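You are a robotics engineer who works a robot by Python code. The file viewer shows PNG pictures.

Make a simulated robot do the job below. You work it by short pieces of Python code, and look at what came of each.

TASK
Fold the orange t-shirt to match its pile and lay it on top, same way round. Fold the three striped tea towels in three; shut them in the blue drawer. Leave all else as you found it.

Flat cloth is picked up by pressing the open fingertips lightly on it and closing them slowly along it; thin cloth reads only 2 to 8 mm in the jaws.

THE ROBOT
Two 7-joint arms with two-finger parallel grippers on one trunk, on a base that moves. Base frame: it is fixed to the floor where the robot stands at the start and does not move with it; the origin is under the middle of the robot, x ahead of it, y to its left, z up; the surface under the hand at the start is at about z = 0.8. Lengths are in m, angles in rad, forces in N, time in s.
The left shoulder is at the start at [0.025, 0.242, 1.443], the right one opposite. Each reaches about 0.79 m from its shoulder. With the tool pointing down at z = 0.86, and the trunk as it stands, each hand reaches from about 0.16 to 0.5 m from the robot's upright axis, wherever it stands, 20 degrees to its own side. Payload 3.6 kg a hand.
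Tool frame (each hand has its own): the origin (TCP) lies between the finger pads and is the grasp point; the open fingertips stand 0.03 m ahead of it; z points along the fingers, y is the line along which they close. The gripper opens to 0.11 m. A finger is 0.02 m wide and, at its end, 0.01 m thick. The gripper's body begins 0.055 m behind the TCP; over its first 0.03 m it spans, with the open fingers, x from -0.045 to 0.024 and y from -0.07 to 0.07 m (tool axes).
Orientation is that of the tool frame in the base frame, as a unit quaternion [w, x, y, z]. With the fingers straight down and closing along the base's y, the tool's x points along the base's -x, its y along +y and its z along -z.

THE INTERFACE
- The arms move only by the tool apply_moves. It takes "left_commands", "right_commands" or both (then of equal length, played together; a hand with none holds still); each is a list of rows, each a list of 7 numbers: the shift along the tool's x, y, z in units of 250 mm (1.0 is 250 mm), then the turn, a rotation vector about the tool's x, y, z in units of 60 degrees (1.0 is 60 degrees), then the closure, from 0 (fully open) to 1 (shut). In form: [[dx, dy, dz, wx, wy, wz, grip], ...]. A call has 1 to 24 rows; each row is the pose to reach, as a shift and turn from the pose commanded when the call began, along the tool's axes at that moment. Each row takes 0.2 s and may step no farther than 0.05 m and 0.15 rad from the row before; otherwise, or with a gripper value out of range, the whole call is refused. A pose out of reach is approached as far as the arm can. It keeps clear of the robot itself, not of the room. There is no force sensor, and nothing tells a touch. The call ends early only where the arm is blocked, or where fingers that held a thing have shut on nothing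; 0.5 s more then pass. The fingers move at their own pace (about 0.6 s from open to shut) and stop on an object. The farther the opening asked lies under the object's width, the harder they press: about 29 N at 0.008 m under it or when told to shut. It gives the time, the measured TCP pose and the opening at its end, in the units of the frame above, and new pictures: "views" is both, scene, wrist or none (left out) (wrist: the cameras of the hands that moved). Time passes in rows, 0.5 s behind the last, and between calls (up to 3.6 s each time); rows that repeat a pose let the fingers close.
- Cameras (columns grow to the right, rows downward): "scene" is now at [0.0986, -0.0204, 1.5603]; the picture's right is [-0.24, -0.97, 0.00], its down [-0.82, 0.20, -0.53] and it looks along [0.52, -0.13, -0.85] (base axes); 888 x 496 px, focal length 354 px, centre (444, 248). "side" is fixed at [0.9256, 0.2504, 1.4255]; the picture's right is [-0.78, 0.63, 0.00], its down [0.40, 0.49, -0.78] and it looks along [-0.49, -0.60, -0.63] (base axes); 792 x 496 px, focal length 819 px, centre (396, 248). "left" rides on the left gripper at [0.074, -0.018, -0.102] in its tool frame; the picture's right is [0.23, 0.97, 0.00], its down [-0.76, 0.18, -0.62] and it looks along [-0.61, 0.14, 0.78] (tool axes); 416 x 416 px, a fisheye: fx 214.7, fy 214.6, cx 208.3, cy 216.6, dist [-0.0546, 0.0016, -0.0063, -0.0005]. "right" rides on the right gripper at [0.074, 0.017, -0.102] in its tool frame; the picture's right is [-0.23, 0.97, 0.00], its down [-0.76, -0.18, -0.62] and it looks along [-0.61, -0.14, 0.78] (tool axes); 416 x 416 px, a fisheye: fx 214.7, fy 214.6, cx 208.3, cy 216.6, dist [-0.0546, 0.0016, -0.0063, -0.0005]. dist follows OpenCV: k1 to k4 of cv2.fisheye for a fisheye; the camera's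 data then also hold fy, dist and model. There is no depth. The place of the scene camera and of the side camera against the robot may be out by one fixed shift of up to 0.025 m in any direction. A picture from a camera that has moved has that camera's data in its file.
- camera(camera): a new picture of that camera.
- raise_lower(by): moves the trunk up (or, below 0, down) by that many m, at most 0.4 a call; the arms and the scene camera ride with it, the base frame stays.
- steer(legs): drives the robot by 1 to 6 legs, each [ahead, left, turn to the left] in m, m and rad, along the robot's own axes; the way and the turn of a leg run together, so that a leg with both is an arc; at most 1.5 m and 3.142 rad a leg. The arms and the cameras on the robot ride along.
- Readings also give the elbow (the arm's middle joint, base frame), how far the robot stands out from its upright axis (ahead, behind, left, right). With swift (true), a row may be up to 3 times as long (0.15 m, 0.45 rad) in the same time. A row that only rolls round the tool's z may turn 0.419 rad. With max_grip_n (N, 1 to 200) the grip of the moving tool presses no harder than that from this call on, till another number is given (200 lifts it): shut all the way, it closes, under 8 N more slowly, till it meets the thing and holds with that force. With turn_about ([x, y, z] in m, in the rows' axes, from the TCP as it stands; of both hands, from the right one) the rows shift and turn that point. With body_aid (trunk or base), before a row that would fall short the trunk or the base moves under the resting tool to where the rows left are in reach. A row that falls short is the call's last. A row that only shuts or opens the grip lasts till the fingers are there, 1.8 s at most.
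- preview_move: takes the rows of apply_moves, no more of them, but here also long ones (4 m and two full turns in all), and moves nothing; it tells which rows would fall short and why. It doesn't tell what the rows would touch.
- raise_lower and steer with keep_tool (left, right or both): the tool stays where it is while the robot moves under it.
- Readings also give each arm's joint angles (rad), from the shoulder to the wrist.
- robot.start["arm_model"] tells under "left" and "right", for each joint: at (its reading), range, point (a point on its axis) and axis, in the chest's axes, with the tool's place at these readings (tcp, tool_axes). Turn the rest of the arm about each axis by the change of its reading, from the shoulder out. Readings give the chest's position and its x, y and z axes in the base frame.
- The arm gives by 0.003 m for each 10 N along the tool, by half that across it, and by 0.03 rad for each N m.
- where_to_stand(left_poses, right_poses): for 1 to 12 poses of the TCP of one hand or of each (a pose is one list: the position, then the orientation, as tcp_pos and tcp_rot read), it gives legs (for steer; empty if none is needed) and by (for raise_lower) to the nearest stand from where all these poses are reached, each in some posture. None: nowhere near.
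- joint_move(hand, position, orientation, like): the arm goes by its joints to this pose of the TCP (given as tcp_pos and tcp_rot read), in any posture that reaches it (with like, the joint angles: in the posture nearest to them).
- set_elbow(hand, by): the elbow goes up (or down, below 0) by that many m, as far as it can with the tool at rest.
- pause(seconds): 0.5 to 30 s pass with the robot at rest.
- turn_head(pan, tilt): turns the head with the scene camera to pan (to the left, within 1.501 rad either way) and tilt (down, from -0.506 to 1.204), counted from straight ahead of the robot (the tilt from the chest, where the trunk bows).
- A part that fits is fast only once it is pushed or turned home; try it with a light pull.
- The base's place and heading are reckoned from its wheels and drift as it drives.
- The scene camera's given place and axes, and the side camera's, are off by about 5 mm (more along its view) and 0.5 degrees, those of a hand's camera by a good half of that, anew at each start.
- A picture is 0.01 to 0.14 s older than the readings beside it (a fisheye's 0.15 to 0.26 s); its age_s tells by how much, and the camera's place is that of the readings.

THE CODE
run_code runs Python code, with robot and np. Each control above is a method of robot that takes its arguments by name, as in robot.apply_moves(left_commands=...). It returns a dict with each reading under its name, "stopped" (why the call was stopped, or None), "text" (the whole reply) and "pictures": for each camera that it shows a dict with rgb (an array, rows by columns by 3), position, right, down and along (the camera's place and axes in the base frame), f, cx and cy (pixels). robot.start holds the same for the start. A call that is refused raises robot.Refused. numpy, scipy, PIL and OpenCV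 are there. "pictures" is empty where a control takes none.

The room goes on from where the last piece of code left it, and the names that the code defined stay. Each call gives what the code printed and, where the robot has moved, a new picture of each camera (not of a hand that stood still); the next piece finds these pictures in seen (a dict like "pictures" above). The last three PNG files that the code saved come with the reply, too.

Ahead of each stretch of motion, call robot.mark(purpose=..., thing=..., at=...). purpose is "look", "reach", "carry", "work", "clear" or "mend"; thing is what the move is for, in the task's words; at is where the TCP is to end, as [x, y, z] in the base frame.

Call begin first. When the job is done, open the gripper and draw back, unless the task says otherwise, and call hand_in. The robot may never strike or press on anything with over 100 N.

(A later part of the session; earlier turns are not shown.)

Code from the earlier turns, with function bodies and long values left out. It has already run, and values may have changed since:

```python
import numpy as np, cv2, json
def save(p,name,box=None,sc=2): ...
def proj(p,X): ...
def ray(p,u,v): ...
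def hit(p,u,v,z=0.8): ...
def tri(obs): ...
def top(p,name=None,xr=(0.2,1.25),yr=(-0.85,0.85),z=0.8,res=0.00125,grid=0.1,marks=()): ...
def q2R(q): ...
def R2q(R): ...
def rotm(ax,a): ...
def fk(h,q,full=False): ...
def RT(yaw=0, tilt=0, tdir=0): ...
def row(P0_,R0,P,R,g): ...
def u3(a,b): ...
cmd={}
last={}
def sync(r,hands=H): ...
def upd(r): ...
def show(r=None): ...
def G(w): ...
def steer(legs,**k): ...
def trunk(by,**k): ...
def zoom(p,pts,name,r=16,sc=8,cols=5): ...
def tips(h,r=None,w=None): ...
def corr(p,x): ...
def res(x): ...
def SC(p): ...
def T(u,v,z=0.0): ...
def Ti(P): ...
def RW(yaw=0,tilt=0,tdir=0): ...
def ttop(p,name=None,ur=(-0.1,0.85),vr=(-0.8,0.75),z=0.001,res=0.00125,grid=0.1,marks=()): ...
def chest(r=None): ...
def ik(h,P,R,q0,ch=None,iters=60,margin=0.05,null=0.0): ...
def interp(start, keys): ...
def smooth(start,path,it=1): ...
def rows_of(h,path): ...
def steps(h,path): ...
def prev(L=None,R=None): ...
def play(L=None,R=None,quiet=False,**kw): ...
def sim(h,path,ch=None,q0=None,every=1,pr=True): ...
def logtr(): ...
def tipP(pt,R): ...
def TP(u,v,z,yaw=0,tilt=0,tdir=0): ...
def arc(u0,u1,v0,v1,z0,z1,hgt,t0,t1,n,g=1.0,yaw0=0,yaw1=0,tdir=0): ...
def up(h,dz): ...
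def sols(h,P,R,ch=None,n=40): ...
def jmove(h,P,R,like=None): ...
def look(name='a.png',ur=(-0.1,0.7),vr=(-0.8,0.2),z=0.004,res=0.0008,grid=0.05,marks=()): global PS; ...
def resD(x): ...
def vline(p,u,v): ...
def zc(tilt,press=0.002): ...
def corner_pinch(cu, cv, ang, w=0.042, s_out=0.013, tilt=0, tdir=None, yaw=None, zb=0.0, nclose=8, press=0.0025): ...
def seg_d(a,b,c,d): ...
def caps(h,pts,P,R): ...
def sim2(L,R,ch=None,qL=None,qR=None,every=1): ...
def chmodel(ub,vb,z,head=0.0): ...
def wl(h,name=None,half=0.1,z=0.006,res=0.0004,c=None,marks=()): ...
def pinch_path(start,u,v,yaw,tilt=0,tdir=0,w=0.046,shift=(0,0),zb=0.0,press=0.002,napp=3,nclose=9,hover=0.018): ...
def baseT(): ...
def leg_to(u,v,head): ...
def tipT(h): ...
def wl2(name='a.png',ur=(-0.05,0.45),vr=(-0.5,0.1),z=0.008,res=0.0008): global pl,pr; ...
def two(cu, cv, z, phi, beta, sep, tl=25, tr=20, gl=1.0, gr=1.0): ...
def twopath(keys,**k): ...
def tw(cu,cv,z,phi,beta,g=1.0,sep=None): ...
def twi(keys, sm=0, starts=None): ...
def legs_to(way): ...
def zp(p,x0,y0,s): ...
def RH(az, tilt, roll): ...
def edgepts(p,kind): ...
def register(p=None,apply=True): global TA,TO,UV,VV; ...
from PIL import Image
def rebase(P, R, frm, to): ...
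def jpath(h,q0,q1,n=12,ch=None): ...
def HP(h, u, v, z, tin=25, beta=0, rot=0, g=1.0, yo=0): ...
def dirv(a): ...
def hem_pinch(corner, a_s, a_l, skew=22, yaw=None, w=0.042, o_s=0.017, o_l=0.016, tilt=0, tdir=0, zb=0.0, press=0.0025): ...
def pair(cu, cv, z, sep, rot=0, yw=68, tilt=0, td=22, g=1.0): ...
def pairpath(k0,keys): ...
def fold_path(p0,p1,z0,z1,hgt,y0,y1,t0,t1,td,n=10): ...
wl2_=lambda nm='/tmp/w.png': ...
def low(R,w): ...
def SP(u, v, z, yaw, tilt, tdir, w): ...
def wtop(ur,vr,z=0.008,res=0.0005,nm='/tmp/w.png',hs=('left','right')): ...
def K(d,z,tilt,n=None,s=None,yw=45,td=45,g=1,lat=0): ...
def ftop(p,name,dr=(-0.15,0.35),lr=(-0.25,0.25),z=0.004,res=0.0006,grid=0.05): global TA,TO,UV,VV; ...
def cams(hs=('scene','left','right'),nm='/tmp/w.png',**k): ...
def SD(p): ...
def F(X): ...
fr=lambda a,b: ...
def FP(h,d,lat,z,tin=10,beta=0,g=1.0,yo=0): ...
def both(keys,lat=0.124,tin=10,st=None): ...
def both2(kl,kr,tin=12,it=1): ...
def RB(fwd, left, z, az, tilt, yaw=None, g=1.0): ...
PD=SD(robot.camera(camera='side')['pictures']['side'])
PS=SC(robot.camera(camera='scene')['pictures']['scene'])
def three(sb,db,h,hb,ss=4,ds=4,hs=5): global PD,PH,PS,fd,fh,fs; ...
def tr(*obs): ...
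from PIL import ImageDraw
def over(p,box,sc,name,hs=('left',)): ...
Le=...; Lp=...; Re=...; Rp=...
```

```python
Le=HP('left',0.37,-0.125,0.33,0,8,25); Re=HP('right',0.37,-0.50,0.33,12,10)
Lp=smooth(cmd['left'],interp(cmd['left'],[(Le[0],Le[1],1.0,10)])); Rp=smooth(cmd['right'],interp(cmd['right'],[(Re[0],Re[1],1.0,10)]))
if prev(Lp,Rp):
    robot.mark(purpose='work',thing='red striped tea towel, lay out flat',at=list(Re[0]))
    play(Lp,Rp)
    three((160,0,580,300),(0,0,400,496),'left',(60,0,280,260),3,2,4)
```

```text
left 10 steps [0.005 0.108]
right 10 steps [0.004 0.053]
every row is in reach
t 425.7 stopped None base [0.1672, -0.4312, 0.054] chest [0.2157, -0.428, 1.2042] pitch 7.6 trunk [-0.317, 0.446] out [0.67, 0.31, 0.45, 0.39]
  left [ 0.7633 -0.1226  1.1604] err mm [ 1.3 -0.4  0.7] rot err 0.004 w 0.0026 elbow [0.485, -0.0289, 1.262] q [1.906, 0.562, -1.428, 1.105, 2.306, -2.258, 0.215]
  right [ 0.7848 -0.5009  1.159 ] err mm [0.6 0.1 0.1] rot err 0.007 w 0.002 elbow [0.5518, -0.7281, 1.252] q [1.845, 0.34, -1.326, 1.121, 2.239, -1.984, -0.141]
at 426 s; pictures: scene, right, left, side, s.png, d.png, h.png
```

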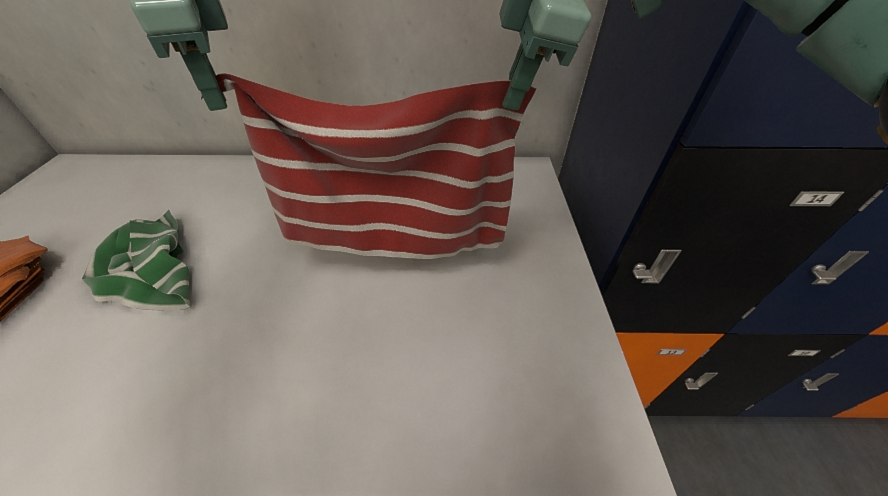

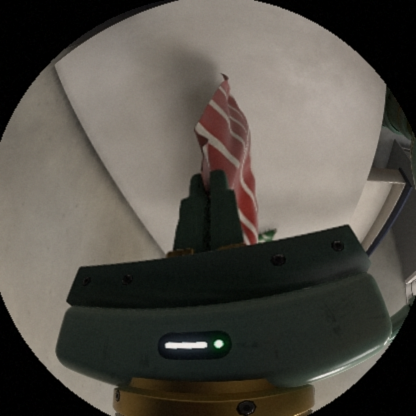

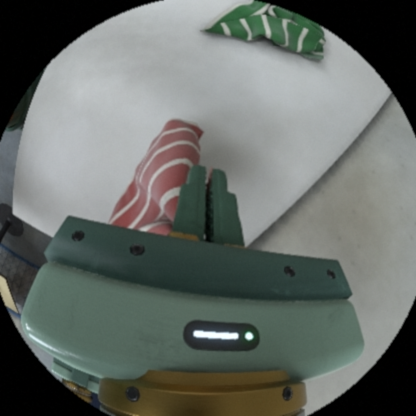

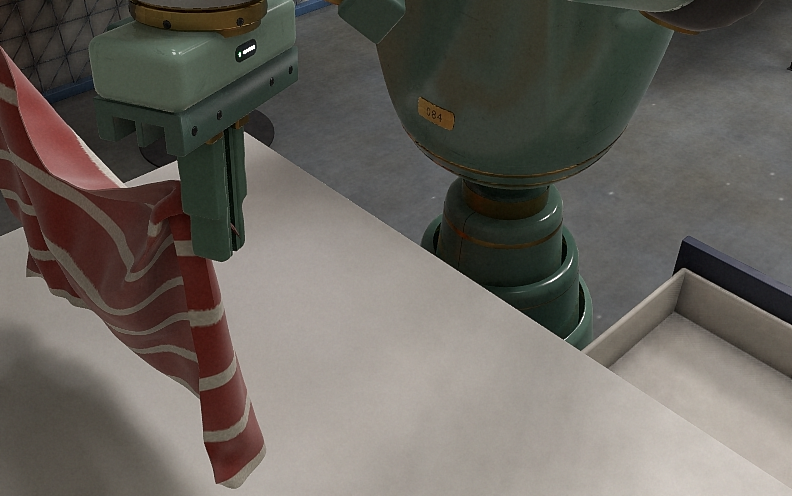

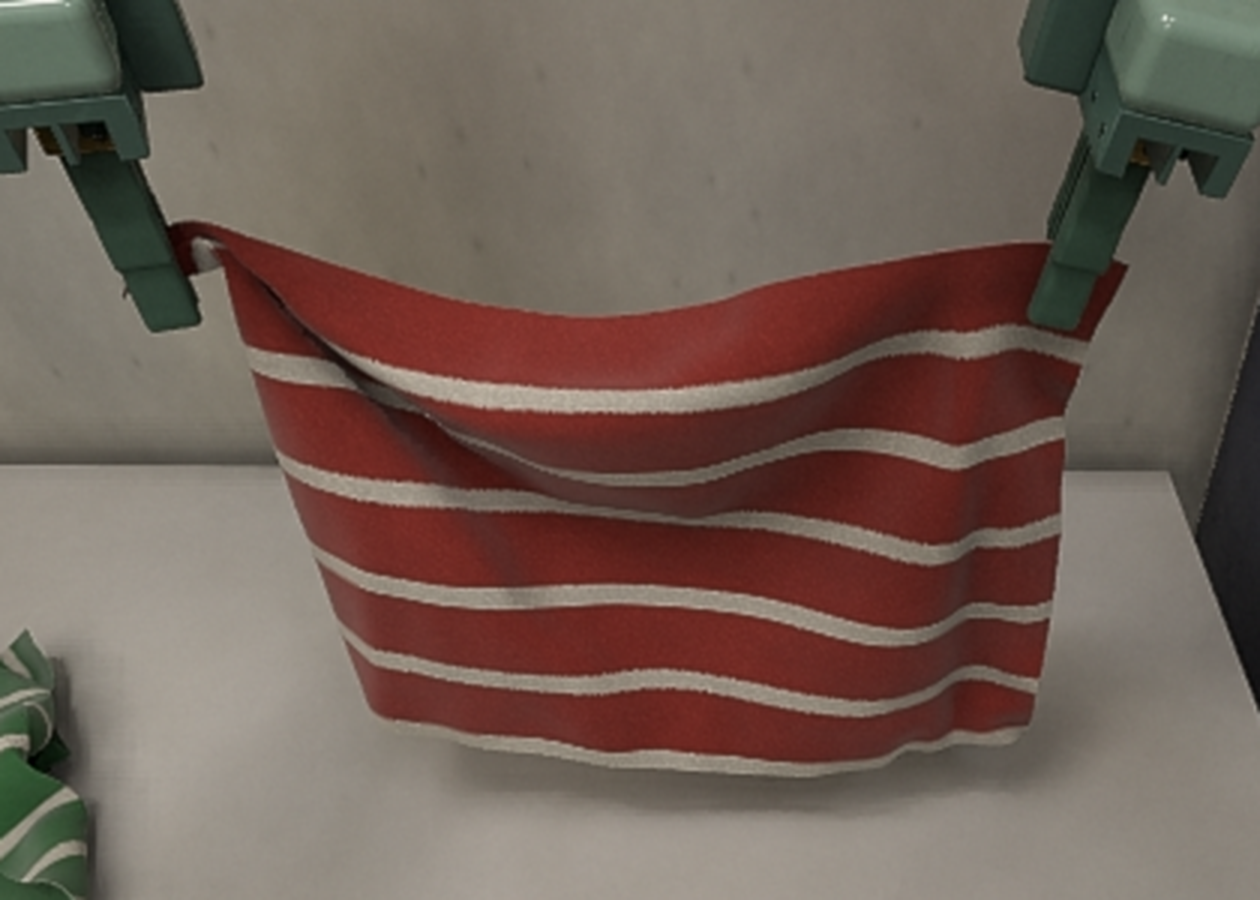

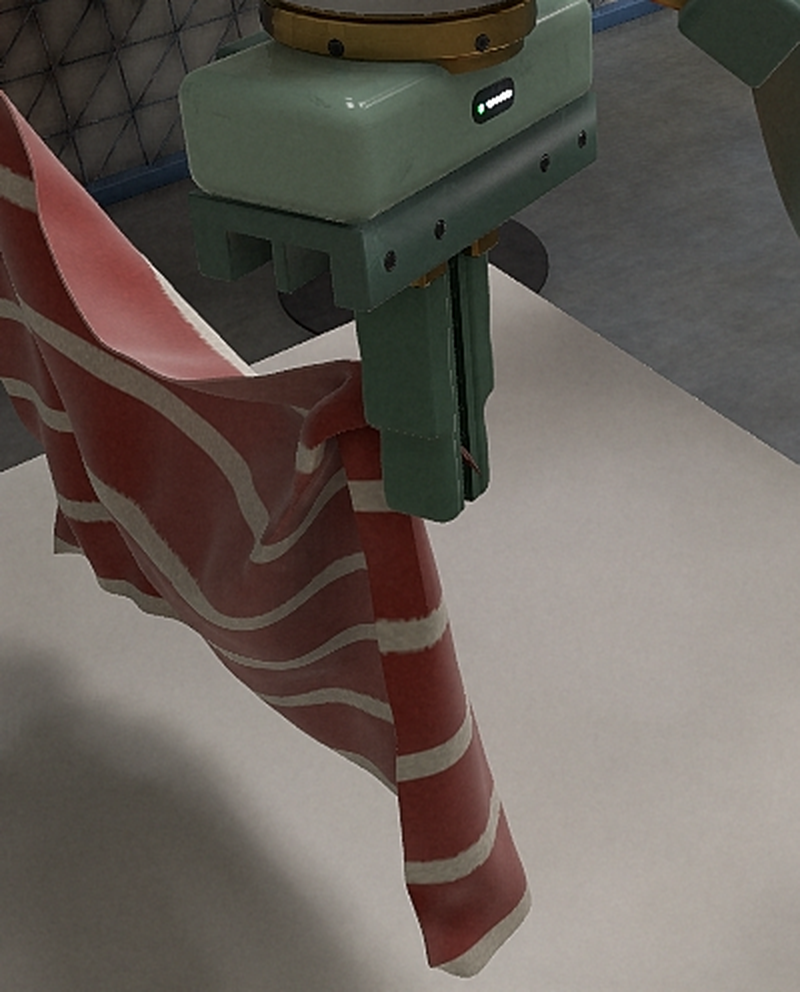

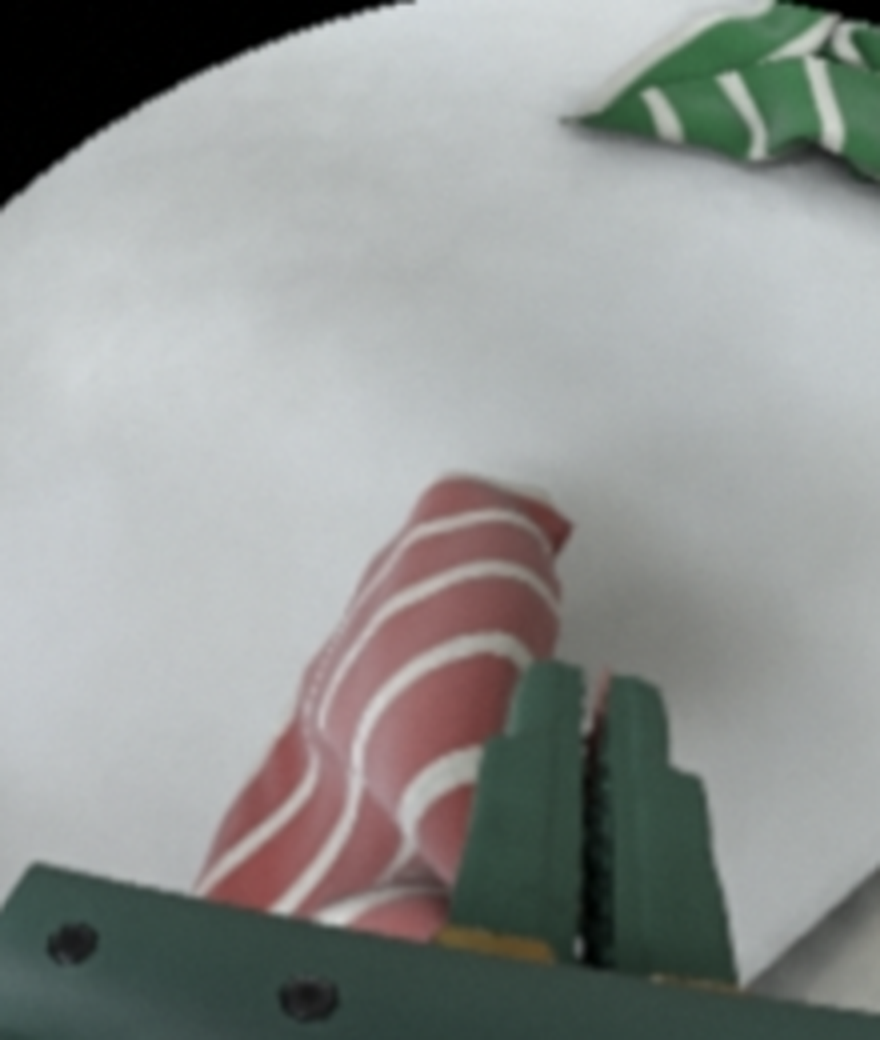

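```python
print([j['range'] for j in robot.start['arm_model']['left']['joints']] if 'joints' in robot.start['arm_model']['left'] else robot.start['arm_model']['left'])
for (u,z,tl,bl,rl) in [(0.37,0.34,-30,15,15),(0.37,0.34,-40,25,10),(0.35,0.34,-45,20,20)]:
    Le=HP('left',u,-0.095,z,tl,bl,rl); Re=HP('right',u,-0.50,0.325,5,10)
    Lp=interp(cmd['left'],[(Le[0],Le[1],1.0,9)]); Rp=interp(cmd['right'],[(Re[0],Re[1],1.0,9)])
    prev(Lp,Rp); sim2(Lp,Rp,every=8)
```

```text
{'at': [0.4201, -0.13858, -0.54192, 1.38911, 0.91106, -2.26352, 1.38998], 'range': [[-1.15192, 2.96706], [-0.40143, 2.56563], [-2.56563, 2.56563], [0.03491, 2.51327], [-2.86234, 2.86234], [-2.86234, 2.86234], [-3.00197, 3.00197]], 'point': [[0.0195, 0.1739, 0.0002], [0.0195, 0.2419, 0.0002], [0.0573, 0.229, -0.0844], [0.1676, 0.1839, -0.2698], [0.2502, 0.134, -0.2753], [0.4096, 0.0307, -0.2274], [0.4107, 0.0307, -0.2824]], 'axis': [[0.0, -1.0, 0.0001], [0.9129, 0.0001, 0.4082], [-0.4043, 0.1383, 0.9041], [-0.5192, -0.8485, -0.1024], [-0.8137, 0.5273, -0.2446], [-0.8614, -0.1567, 0.4831], [-0.0198, -0.0006, 0.9998]], 'slides': [False, False, False, False, False, False, False], 'tcp': [0.4133, 0.0308, -0.4174], 'tool_axes': [[-0.9998, -0.0008, -0.0198], [-0.0008, 1.0, 0.0006], [0.0198, 0.0006, -0.9998]]}
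left 9 steps [0.002 0.059]
right 9 steps [0.001 0.014]
every row is in reach
0 L [ 1.9  0.6 -1.5  1.1  2.3 -2.3  0.2] e0.000 [ 0.1  -0.02  0.47] R [ 1.8  0.3 -1.3  1.1  2.2 -2.  -0.1] e0.000 [ 0.12 -0.72  0.45] gap 0.292
8 L [ 2.1  0.4 -1.9  1.1  2.3 -2.3  0.2] e0.000 [ 0.1  -0.06  0.51] R [ 1.9  0.3 -1.4  1.1  2.2 -2.1 -0.1] e0.000 [ 0.12 -0.7   0.46] gap 0.206
left 9 steps [0.001 0.081]
right 9 steps [0.001 0.014]
every row is in reach
0 L [ 1.9  0.6 -1.5  1.1  2.3 -2.3  0.2] e0.000 [ 0.1  -0.02  0.47] R [ 1.8  0.3 -1.3  1.1  2.2 -2.  -0.1] e0.000 [ 0.12 -0.72  0.45] gap 0.289
8 L [ 2.1  0.4 -2.   1.3  2.1 -2.3  0.3] e0.000 [ 0.1  -0.06  0.51] R [ 1.9  0.3 -1.4  1.1  2.2 -2.1 -0.1] e0.000 [ 0.12 -0.7   0.46] gap 0.173
left 9 steps [0.002 0.088]
right 9 steps [0.002 0.014]
every row is in reach
0 L [ 1.9  0.5 -1.5  1.1  2.3 -2.3  0.2] e0.000 [ 0.1  -0.02  0.47] R [ 1.8  0.3 -1.3  1.1  2.2 -2.  -0.1] e0.000 [ 0.12 -0.72  0.45] gap 0.288
8 L [ 2.1  0.2 -2.2  1.1  2.5 -2.5  0.5] e0.000 [ 0.11 -0.11  0.52] R [ 1.9  0.3 -1.4  1.2  2.3 -2.1  0. ] e0.000 [ 0.12 -0.72  0.46] gap 0.160
at 426 s; pictures: scene, side
```

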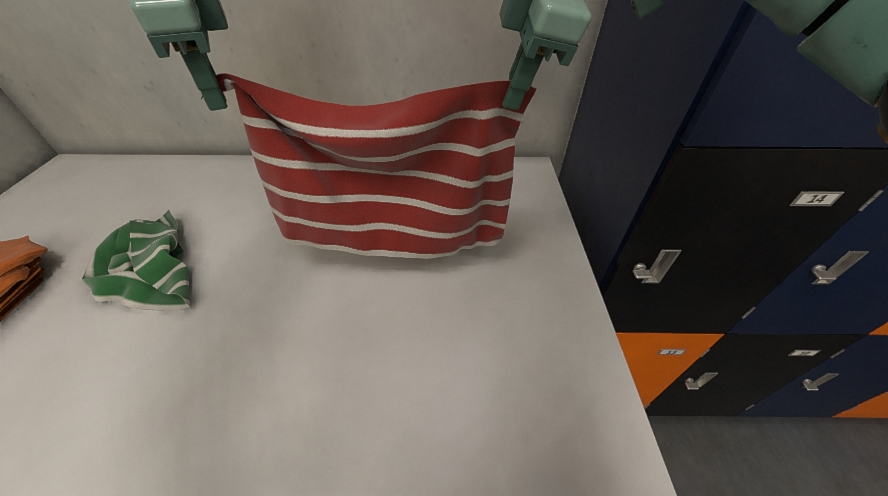

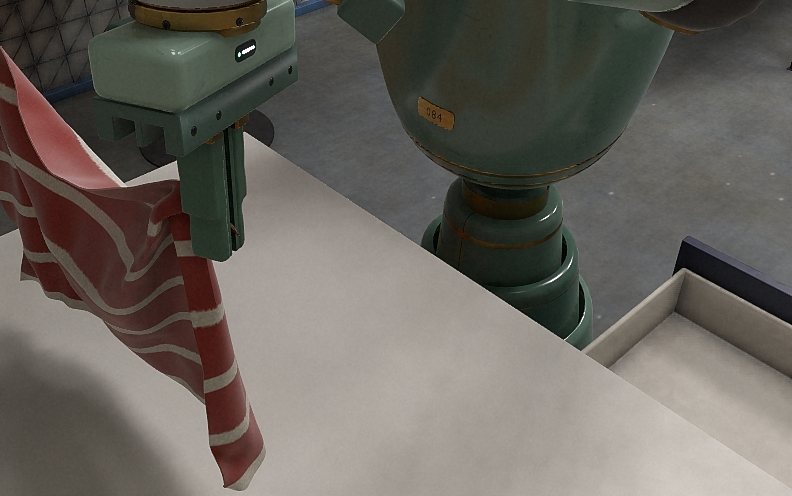

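```python
Le=HP('left',0.37,-0.085,0.345,-42,20,12); Re=HP('right',0.37,-0.51,0.325,5,10)
Lp=smooth(cmd['left'],interp(cmd['left'],[(Le[0],Le[1],1.0,8)])); Rp=smooth(cmd['right'],interp(cmd['right'],[(Re[0],Re[1],1.0,8)]))
if prev(Lp,Rp):
    play(Lp,Rp)
    three((140,0,580,300),(0,0,400,496),'left',(60,0,280,260),3,2,4)
```

```text
left 8 steps [0.003 0.093]
right 8 steps [0.001 0.015]
every row is in reach
t 428.3 stopped None base [0.1672, -0.4312, 0.054] chest [0.2159, -0.4282, 1.2038] pitch 7.6 trunk [-0.317, 0.446] out [0.67, 0.31, 0.4, 0.38]
  left [ 0.7622 -0.1022  1.1664] err mm [ 1.  -0.6  0.5] rot err 0.004 w 0.0026 elbow [0.5019, -0.086, 1.2972] q [2.058, 0.358, -1.902, 1.121, 2.238, -2.51, 0.342]
  right [ 0.7846 -0.5074  1.154 ] err mm [ 0.1 -0.  -0.4] rot err 0.006 w 0.002 elbow [0.552, -0.7189, 1.2619] q [1.887, 0.311, -1.408, 1.101, 2.253, -2.039, -0.106]
at 428 s; pictures: scene, right, left, side, s.png, d.png, h.png
```

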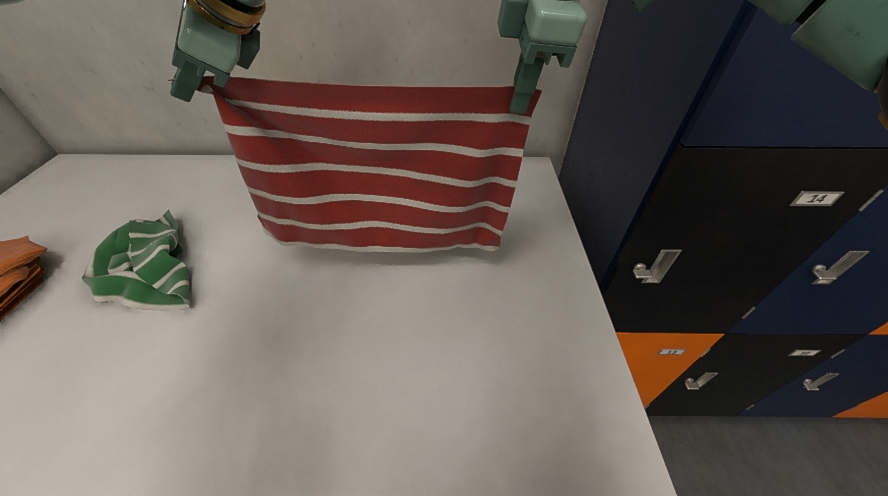

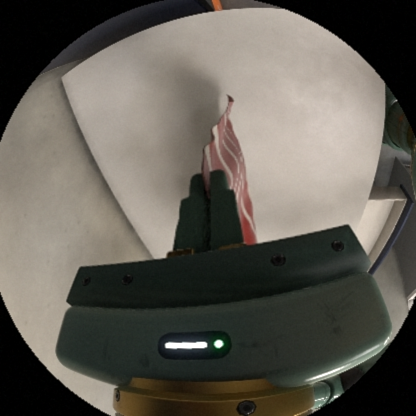

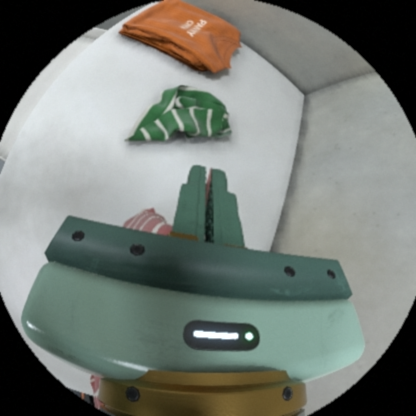

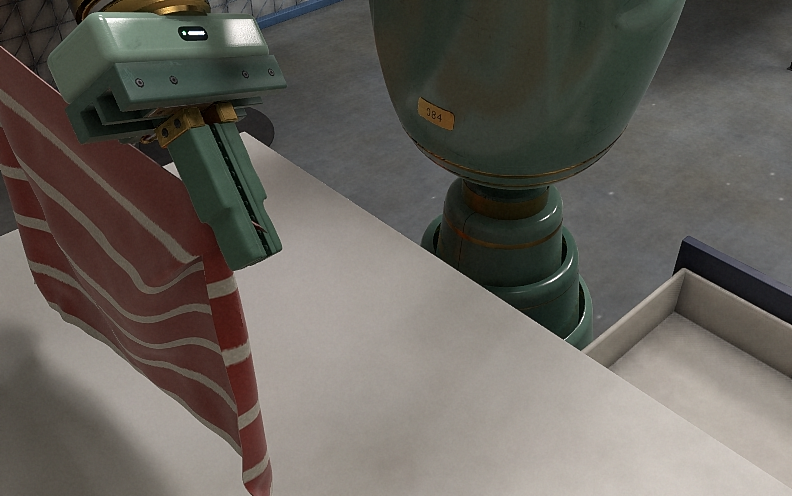

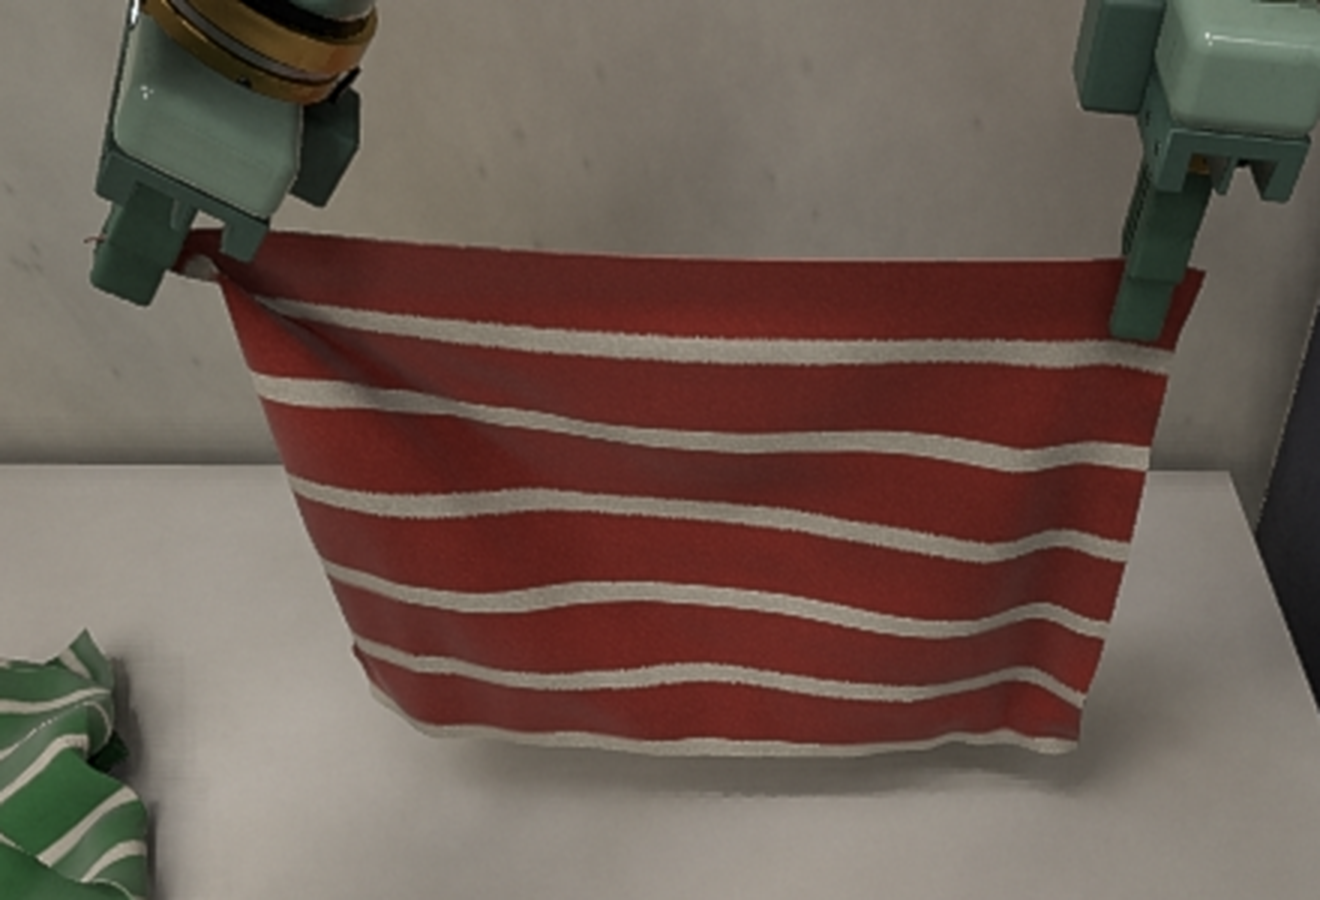

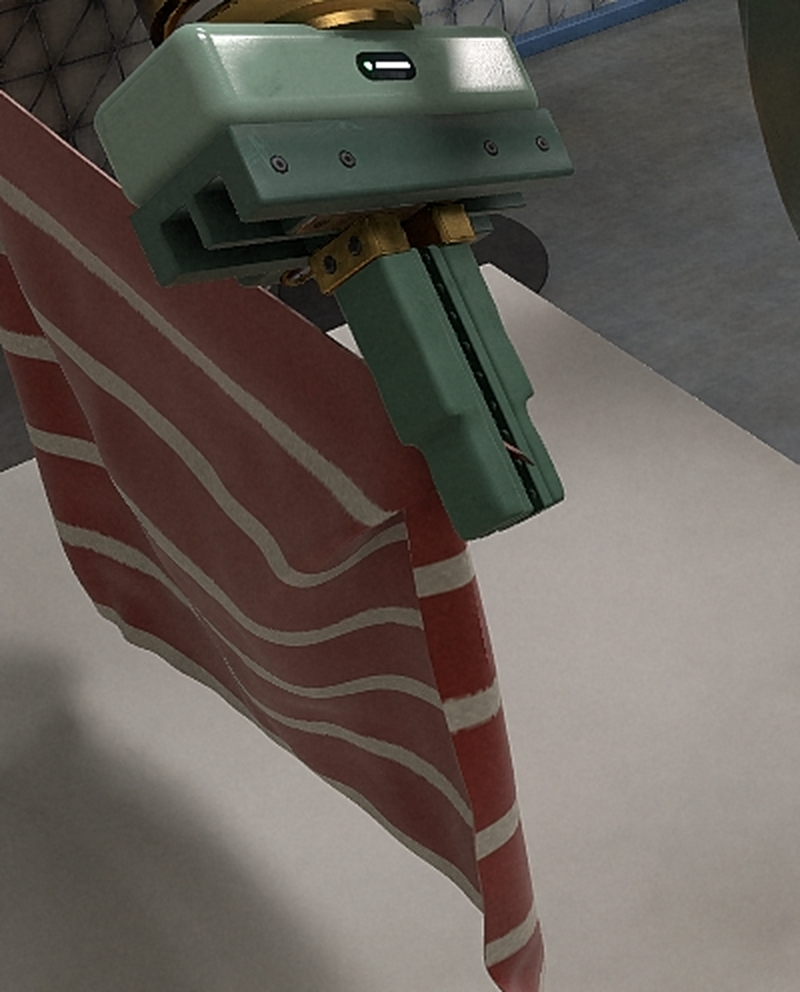

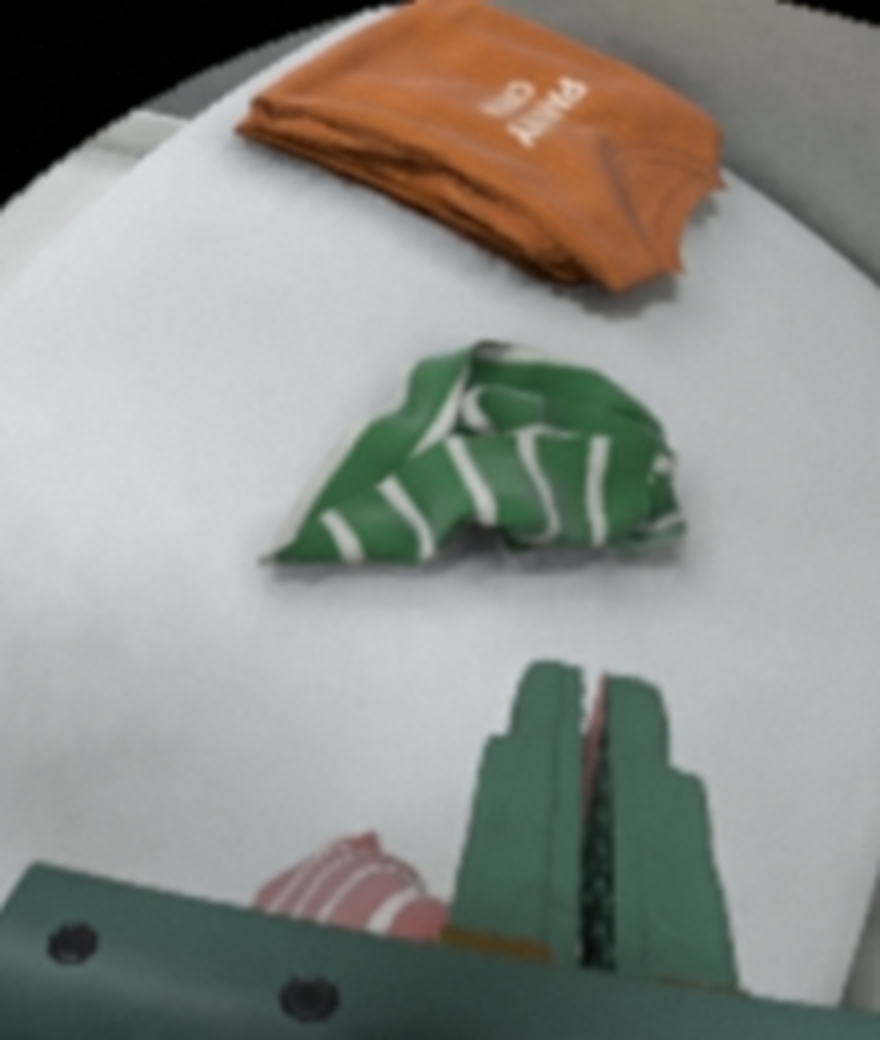

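```python
kl=[(0.345,-0.085,0.295,-42,20,12,3),(0.28,-0.088,0.21,-38,20,18,4),(0.165,-0.097,0.10,-27,18,28,6),(0.055,-0.107,0.022,-15,12,35,6)]
kr=[(0.345,-0.51,0.275,5,10,0,3),(0.28,-0.51,0.19,5,12,0,4),(0.165,-0.51,0.085,5,15,-5,6),(0.06,-0.51,0.012,5,15,-10,6)]
Lp=smooth(cmd['left'],interp(cmd['left'],[(*HP('left',*k[:6]),k[6]) for k in kl]),2)
Rp=smooth(cmd['right'],interp(cmd['right'],[(*HP('right',*k[:6]),k[6]) for k in kr]),2)
sim2(Lp,Rp,every=6)
if prev(Lp,Rp):
    robot.mark(purpose='work',thing='red striped tea towel, lay out flat',at=list(Rp[-1][0]))
    play(Lp,Rp)
    r=robot.turn_head(pan=0,tilt=1.0); upd(r)
    three((200,150,660,496),(100,100,700,496),'left',(60,0,340,280),3,2,3)
```

```text
0 L [ 2.1  0.4 -2.   1.2  2.2 -2.4  0.4] e0.000 [ 0.11 -0.07  0.5 ] R [ 1.9  0.3 -1.4  1.2  2.2 -2.  -0.1] e0.000 [ 0.12 -0.72  0.45] gap 0.189
6 L [ 2.   0.5 -2.1  1.7  2.2 -2.3  0.7] e0.000 [ 0.1  -0.02  0.47] R [ 1.6  0.6 -1.5  1.8  1.9 -1.8  0.2] e0.000 [ 0.1  -0.78  0.39] gap 0.196
12 L [ 1.8  0.8 -2.   2.1  2.  -2.1  1.1] e0.000 [0.07 0.04 0.4 ] R [ 1.4  0.7 -1.6  2.2  1.5 -1.7  0.6] e0.000 [ 0.07 -0.81  0.33] gap 0.215
18 L [ 1.4  1.  -1.9  2.3  1.6 -2.   1.2] e0.000 [0.   0.09 0.33] R [ 1.2  0.6 -1.8  2.4  1.2 -1.9  1. ] e0.000 [ 0.04 -0.8   0.26] gap 0.244
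left 19 steps [0.026 0.04 ]
right 19 steps [0.027 0.017]
every row is in reach
t 433.4 stopped None base [0.1672, -0.4312, 0.054] chest [0.2156, -0.4279, 1.2033] pitch 7.7 trunk [-0.317, 0.446] out [0.38, 0.31, 0.55, 0.47]
  left [ 0.45   -0.1322  0.8513] err mm [-0.2 -0.6  1. ] rot err 0.007 w 0.0026 elbow [0.4047, 0.0641, 1.1551] q [1.555, 0.948, -2.124, 2.354, 1.55, -1.826, 1.201]
  right [ 0.4718 -0.5257  0.841 ] err mm [-0.3 -0.3  0.1] rot err 0.004 w 0.002 elbow [0.49, -0.8159, 1.0658] q [1.208, 0.628, -1.85, 2.372, 1.19, -1.84, 1.014]
at 434 s; pictures: scene, right, left, side, s.png, d.png, h.png
```

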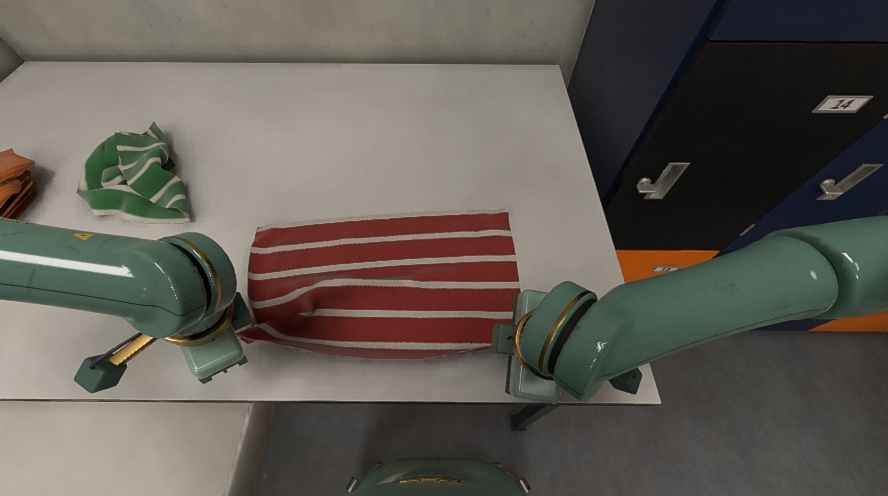

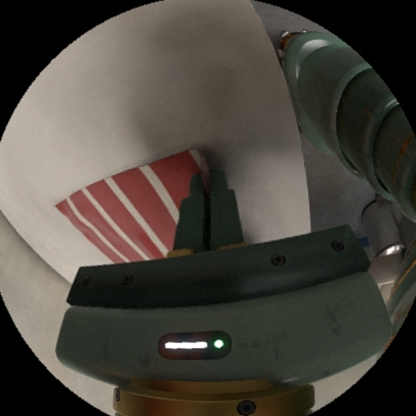

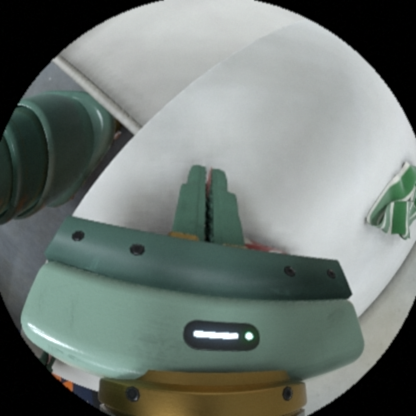

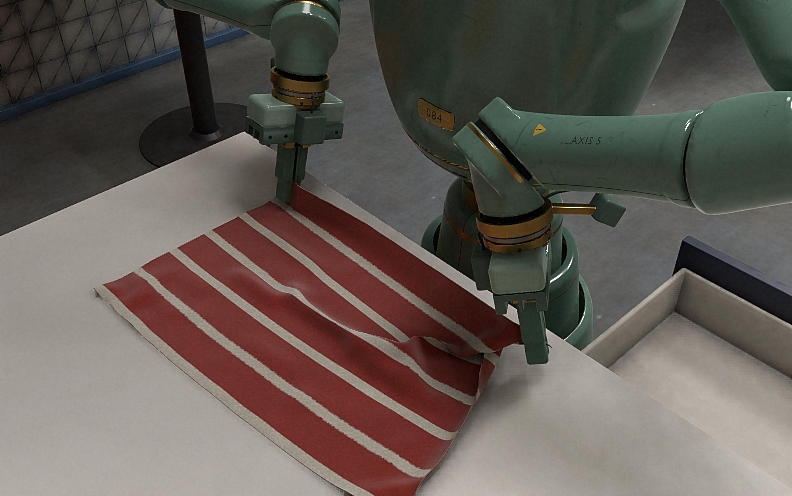

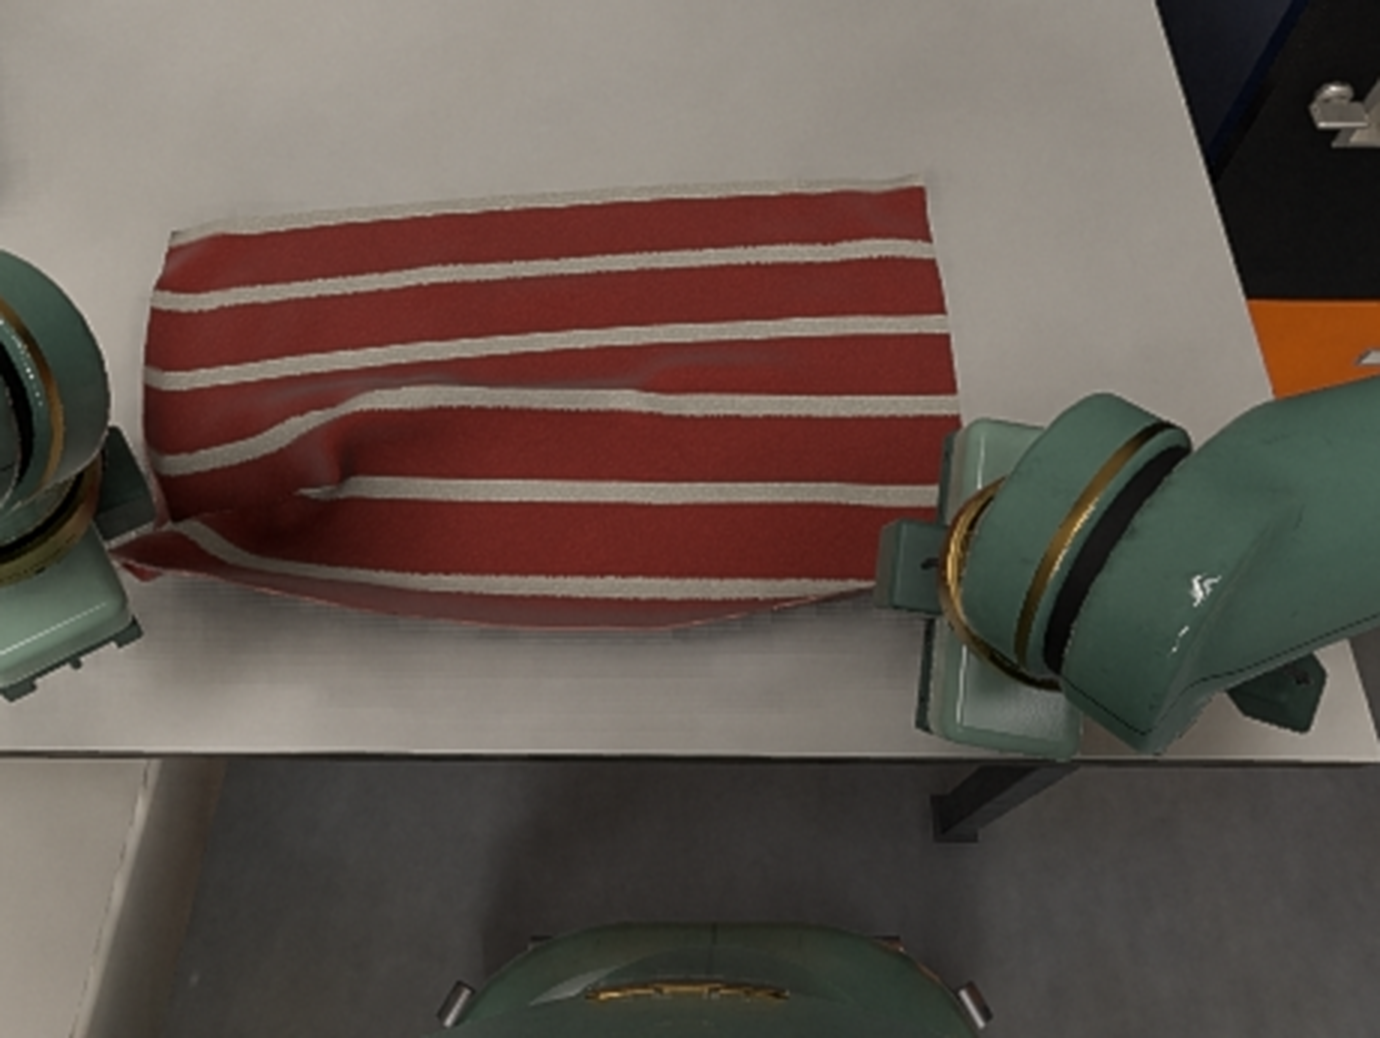

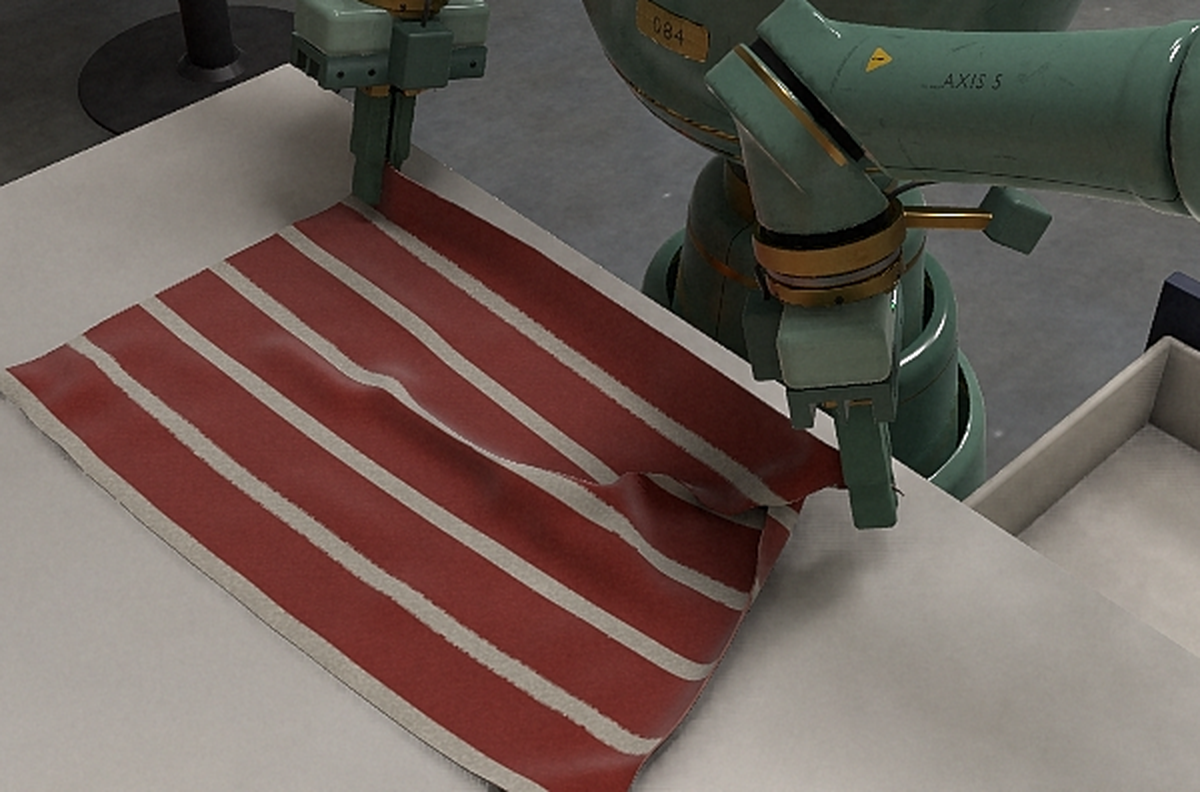

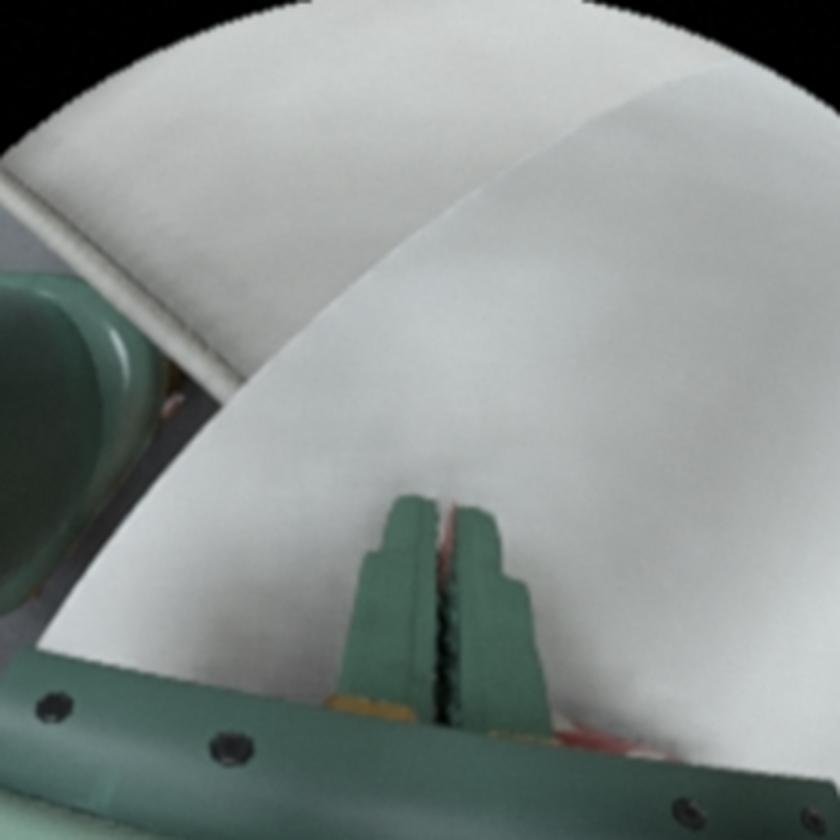

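```python
kl=[(0.035,-0.098,0.022,-20,30,45,1.0,0,4),(0.02,-0.09,0.016,-20,45,50,1.0,0,4)]
Lp=smooth(cmd['left'],interp(cmd['left'],[(*HP('left',*k[:8]),k[8]) for k in kl]),1)
g=G(0.022)
Rp=interp(cmd['right'],[(*HP('right',0.045,-0.512,0.012,5,15,-10,1.0),2),(*HP('right',0.04,-0.515,0.012,5,15,-10,g),2),(*HP('right',-0.005,-0.545,0.014,5,10,-10,g),4),(*HP('right',-0.005,-0.57,0.05,5,10,-10,g),2)])
sim2(Lp,Rp,every=3)
if prev(Lp,Rp):
    robot.mark(purpose='work',thing='red striped tea towel, lay out flat',at=list(Lp[-1][0]))
    play(Lp,Rp)
    three((200,150,660,496),(100,100,700,496),'left',(60,0,400,300),3,2,3)
```

```text
0 L [ 1.5  0.9 -2.1  2.4  1.6 -2.   1.4] e0.000 [0.03 0.07 0.34] R [ 1.2  0.6 -1.9  2.4  1.2 -1.9  1. ] e0.000 [ 0.05 -0.8   0.26] gap 0.233
3 L [ 1.4  0.8 -2.2  2.4  1.7 -2.3  2. ] e0.000 [0.06 0.04 0.32] R [ 1.1  0.6 -1.8  2.4  1.2 -1.9  1.1] e0.000 [ 0.04 -0.81  0.25] gap 0.203
6 L [ 1.5  0.6 -2.3  2.3  1.9 -2.4  2.4] e0.000 [ 0.09 -0.01  0.31] R [ 1.   0.8 -1.8  2.5  1.2 -1.9  1. ] e0.025 [ 0.01 -0.83  0.24] gap 0.207
9 L [ 1.5  0.5 -2.4  2.3  1.9 -2.5  2.5] e0.000 [ 0.09 -0.03  0.31] R [ 1.   0.9 -1.7  2.5  1.3 -2.   1. ] e0.099 [-0.02 -0.88  0.27] gap 0.231
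left 10 steps [0.006 0.096]
right 10 steps [0.022 0.022]
right hand would fall short: row 8, 9, 10 (row 8: joint 4 at its end (1 is at the shoulder); short by 0.015 m and 0.017 rad; the last pose is in reach with the trunk moved by 0.05 m; with body_aid the robot looks for a place from which the rows are in reach)
at 434 s; pictures: scene, side
```

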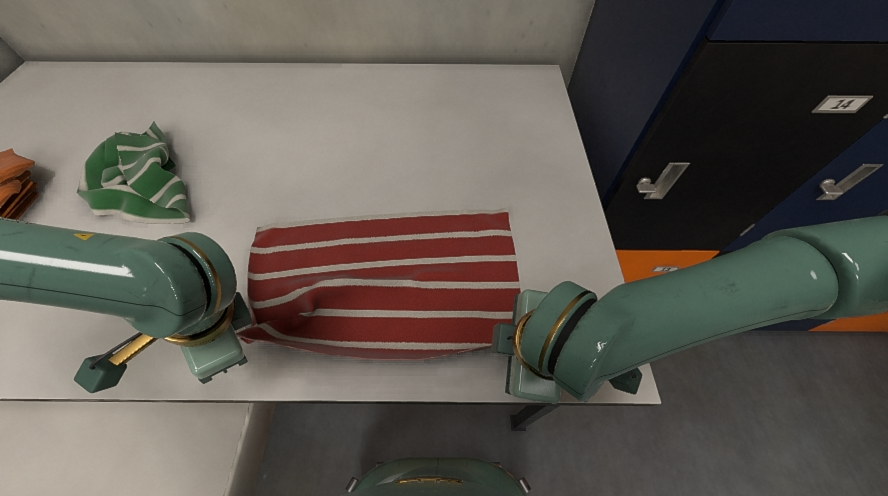

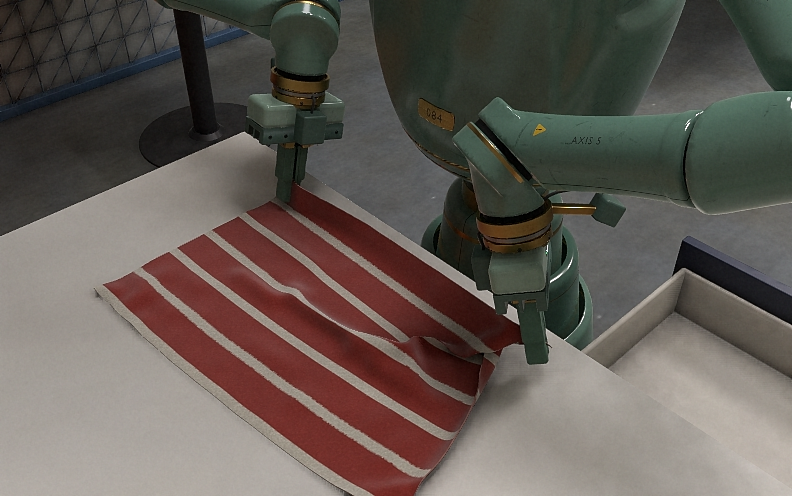

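```python
kl=[(0.042,-0.099,0.022,-20,28,45,1.0,0,4),(0.03,-0.092,0.016,-20,42,50,1.0,0,4)]
Lp=smooth(cmd['left'],interp(cmd['left'],[(*HP('left',*k[:8]),k[8]) for k in kl]),1)
Rp=interp(cmd['right'],[(*HP('right',0.056,-0.51,0.012,5,12,-10,g),3),(*HP('right',0.005,-0.54,0.014,5,-6,-10,g),4),(*HP('right',0.0,-0.565,0.045,5,-16,-10,g),2)])
if prev(Lp,Rp):
    robot.mark(purpose='work',thing='red striped tea towel, lay out flat',at=list(Lp[-1][0]))
    play(Lp,Rp)
    three((200,150,660,496),(100,100,700,496),'left',(60,0,400,300),3,2,3)
```

```text
left 9 steps [0.004 0.089]
right 9 steps [0.02  0.087]
every row is in reach
t 436.8 stopped None base [0.1672, -0.4312, 0.054] chest [0.2157, -0.4282, 1.2038] pitch 7.6 trunk [-0.317, 0.446] out [0.42, 0.31, 0.44, 0.54]
  left [ 0.4222 -0.1295  0.8372] err mm [0.9 0.1 0.3] rot err 0.002 w 0.0026 elbow [0.4898, -0.0411, 1.1319] q [1.534, 0.49, -2.405, 2.279, 1.831, -2.286, 2.321]
  right [ 0.431  -0.5863  0.8737] err mm [-0.5 -0.5 -0. ] rot err 0.002 w 0.0221 elbow [0.4529, -0.89, 1.1171] q [1.312, 0.93, -1.749, 2.372, 1.78, -1.55, 0.511]
at 437 s; pictures: scene, right, left, side, s.png, d.png, h.png
```

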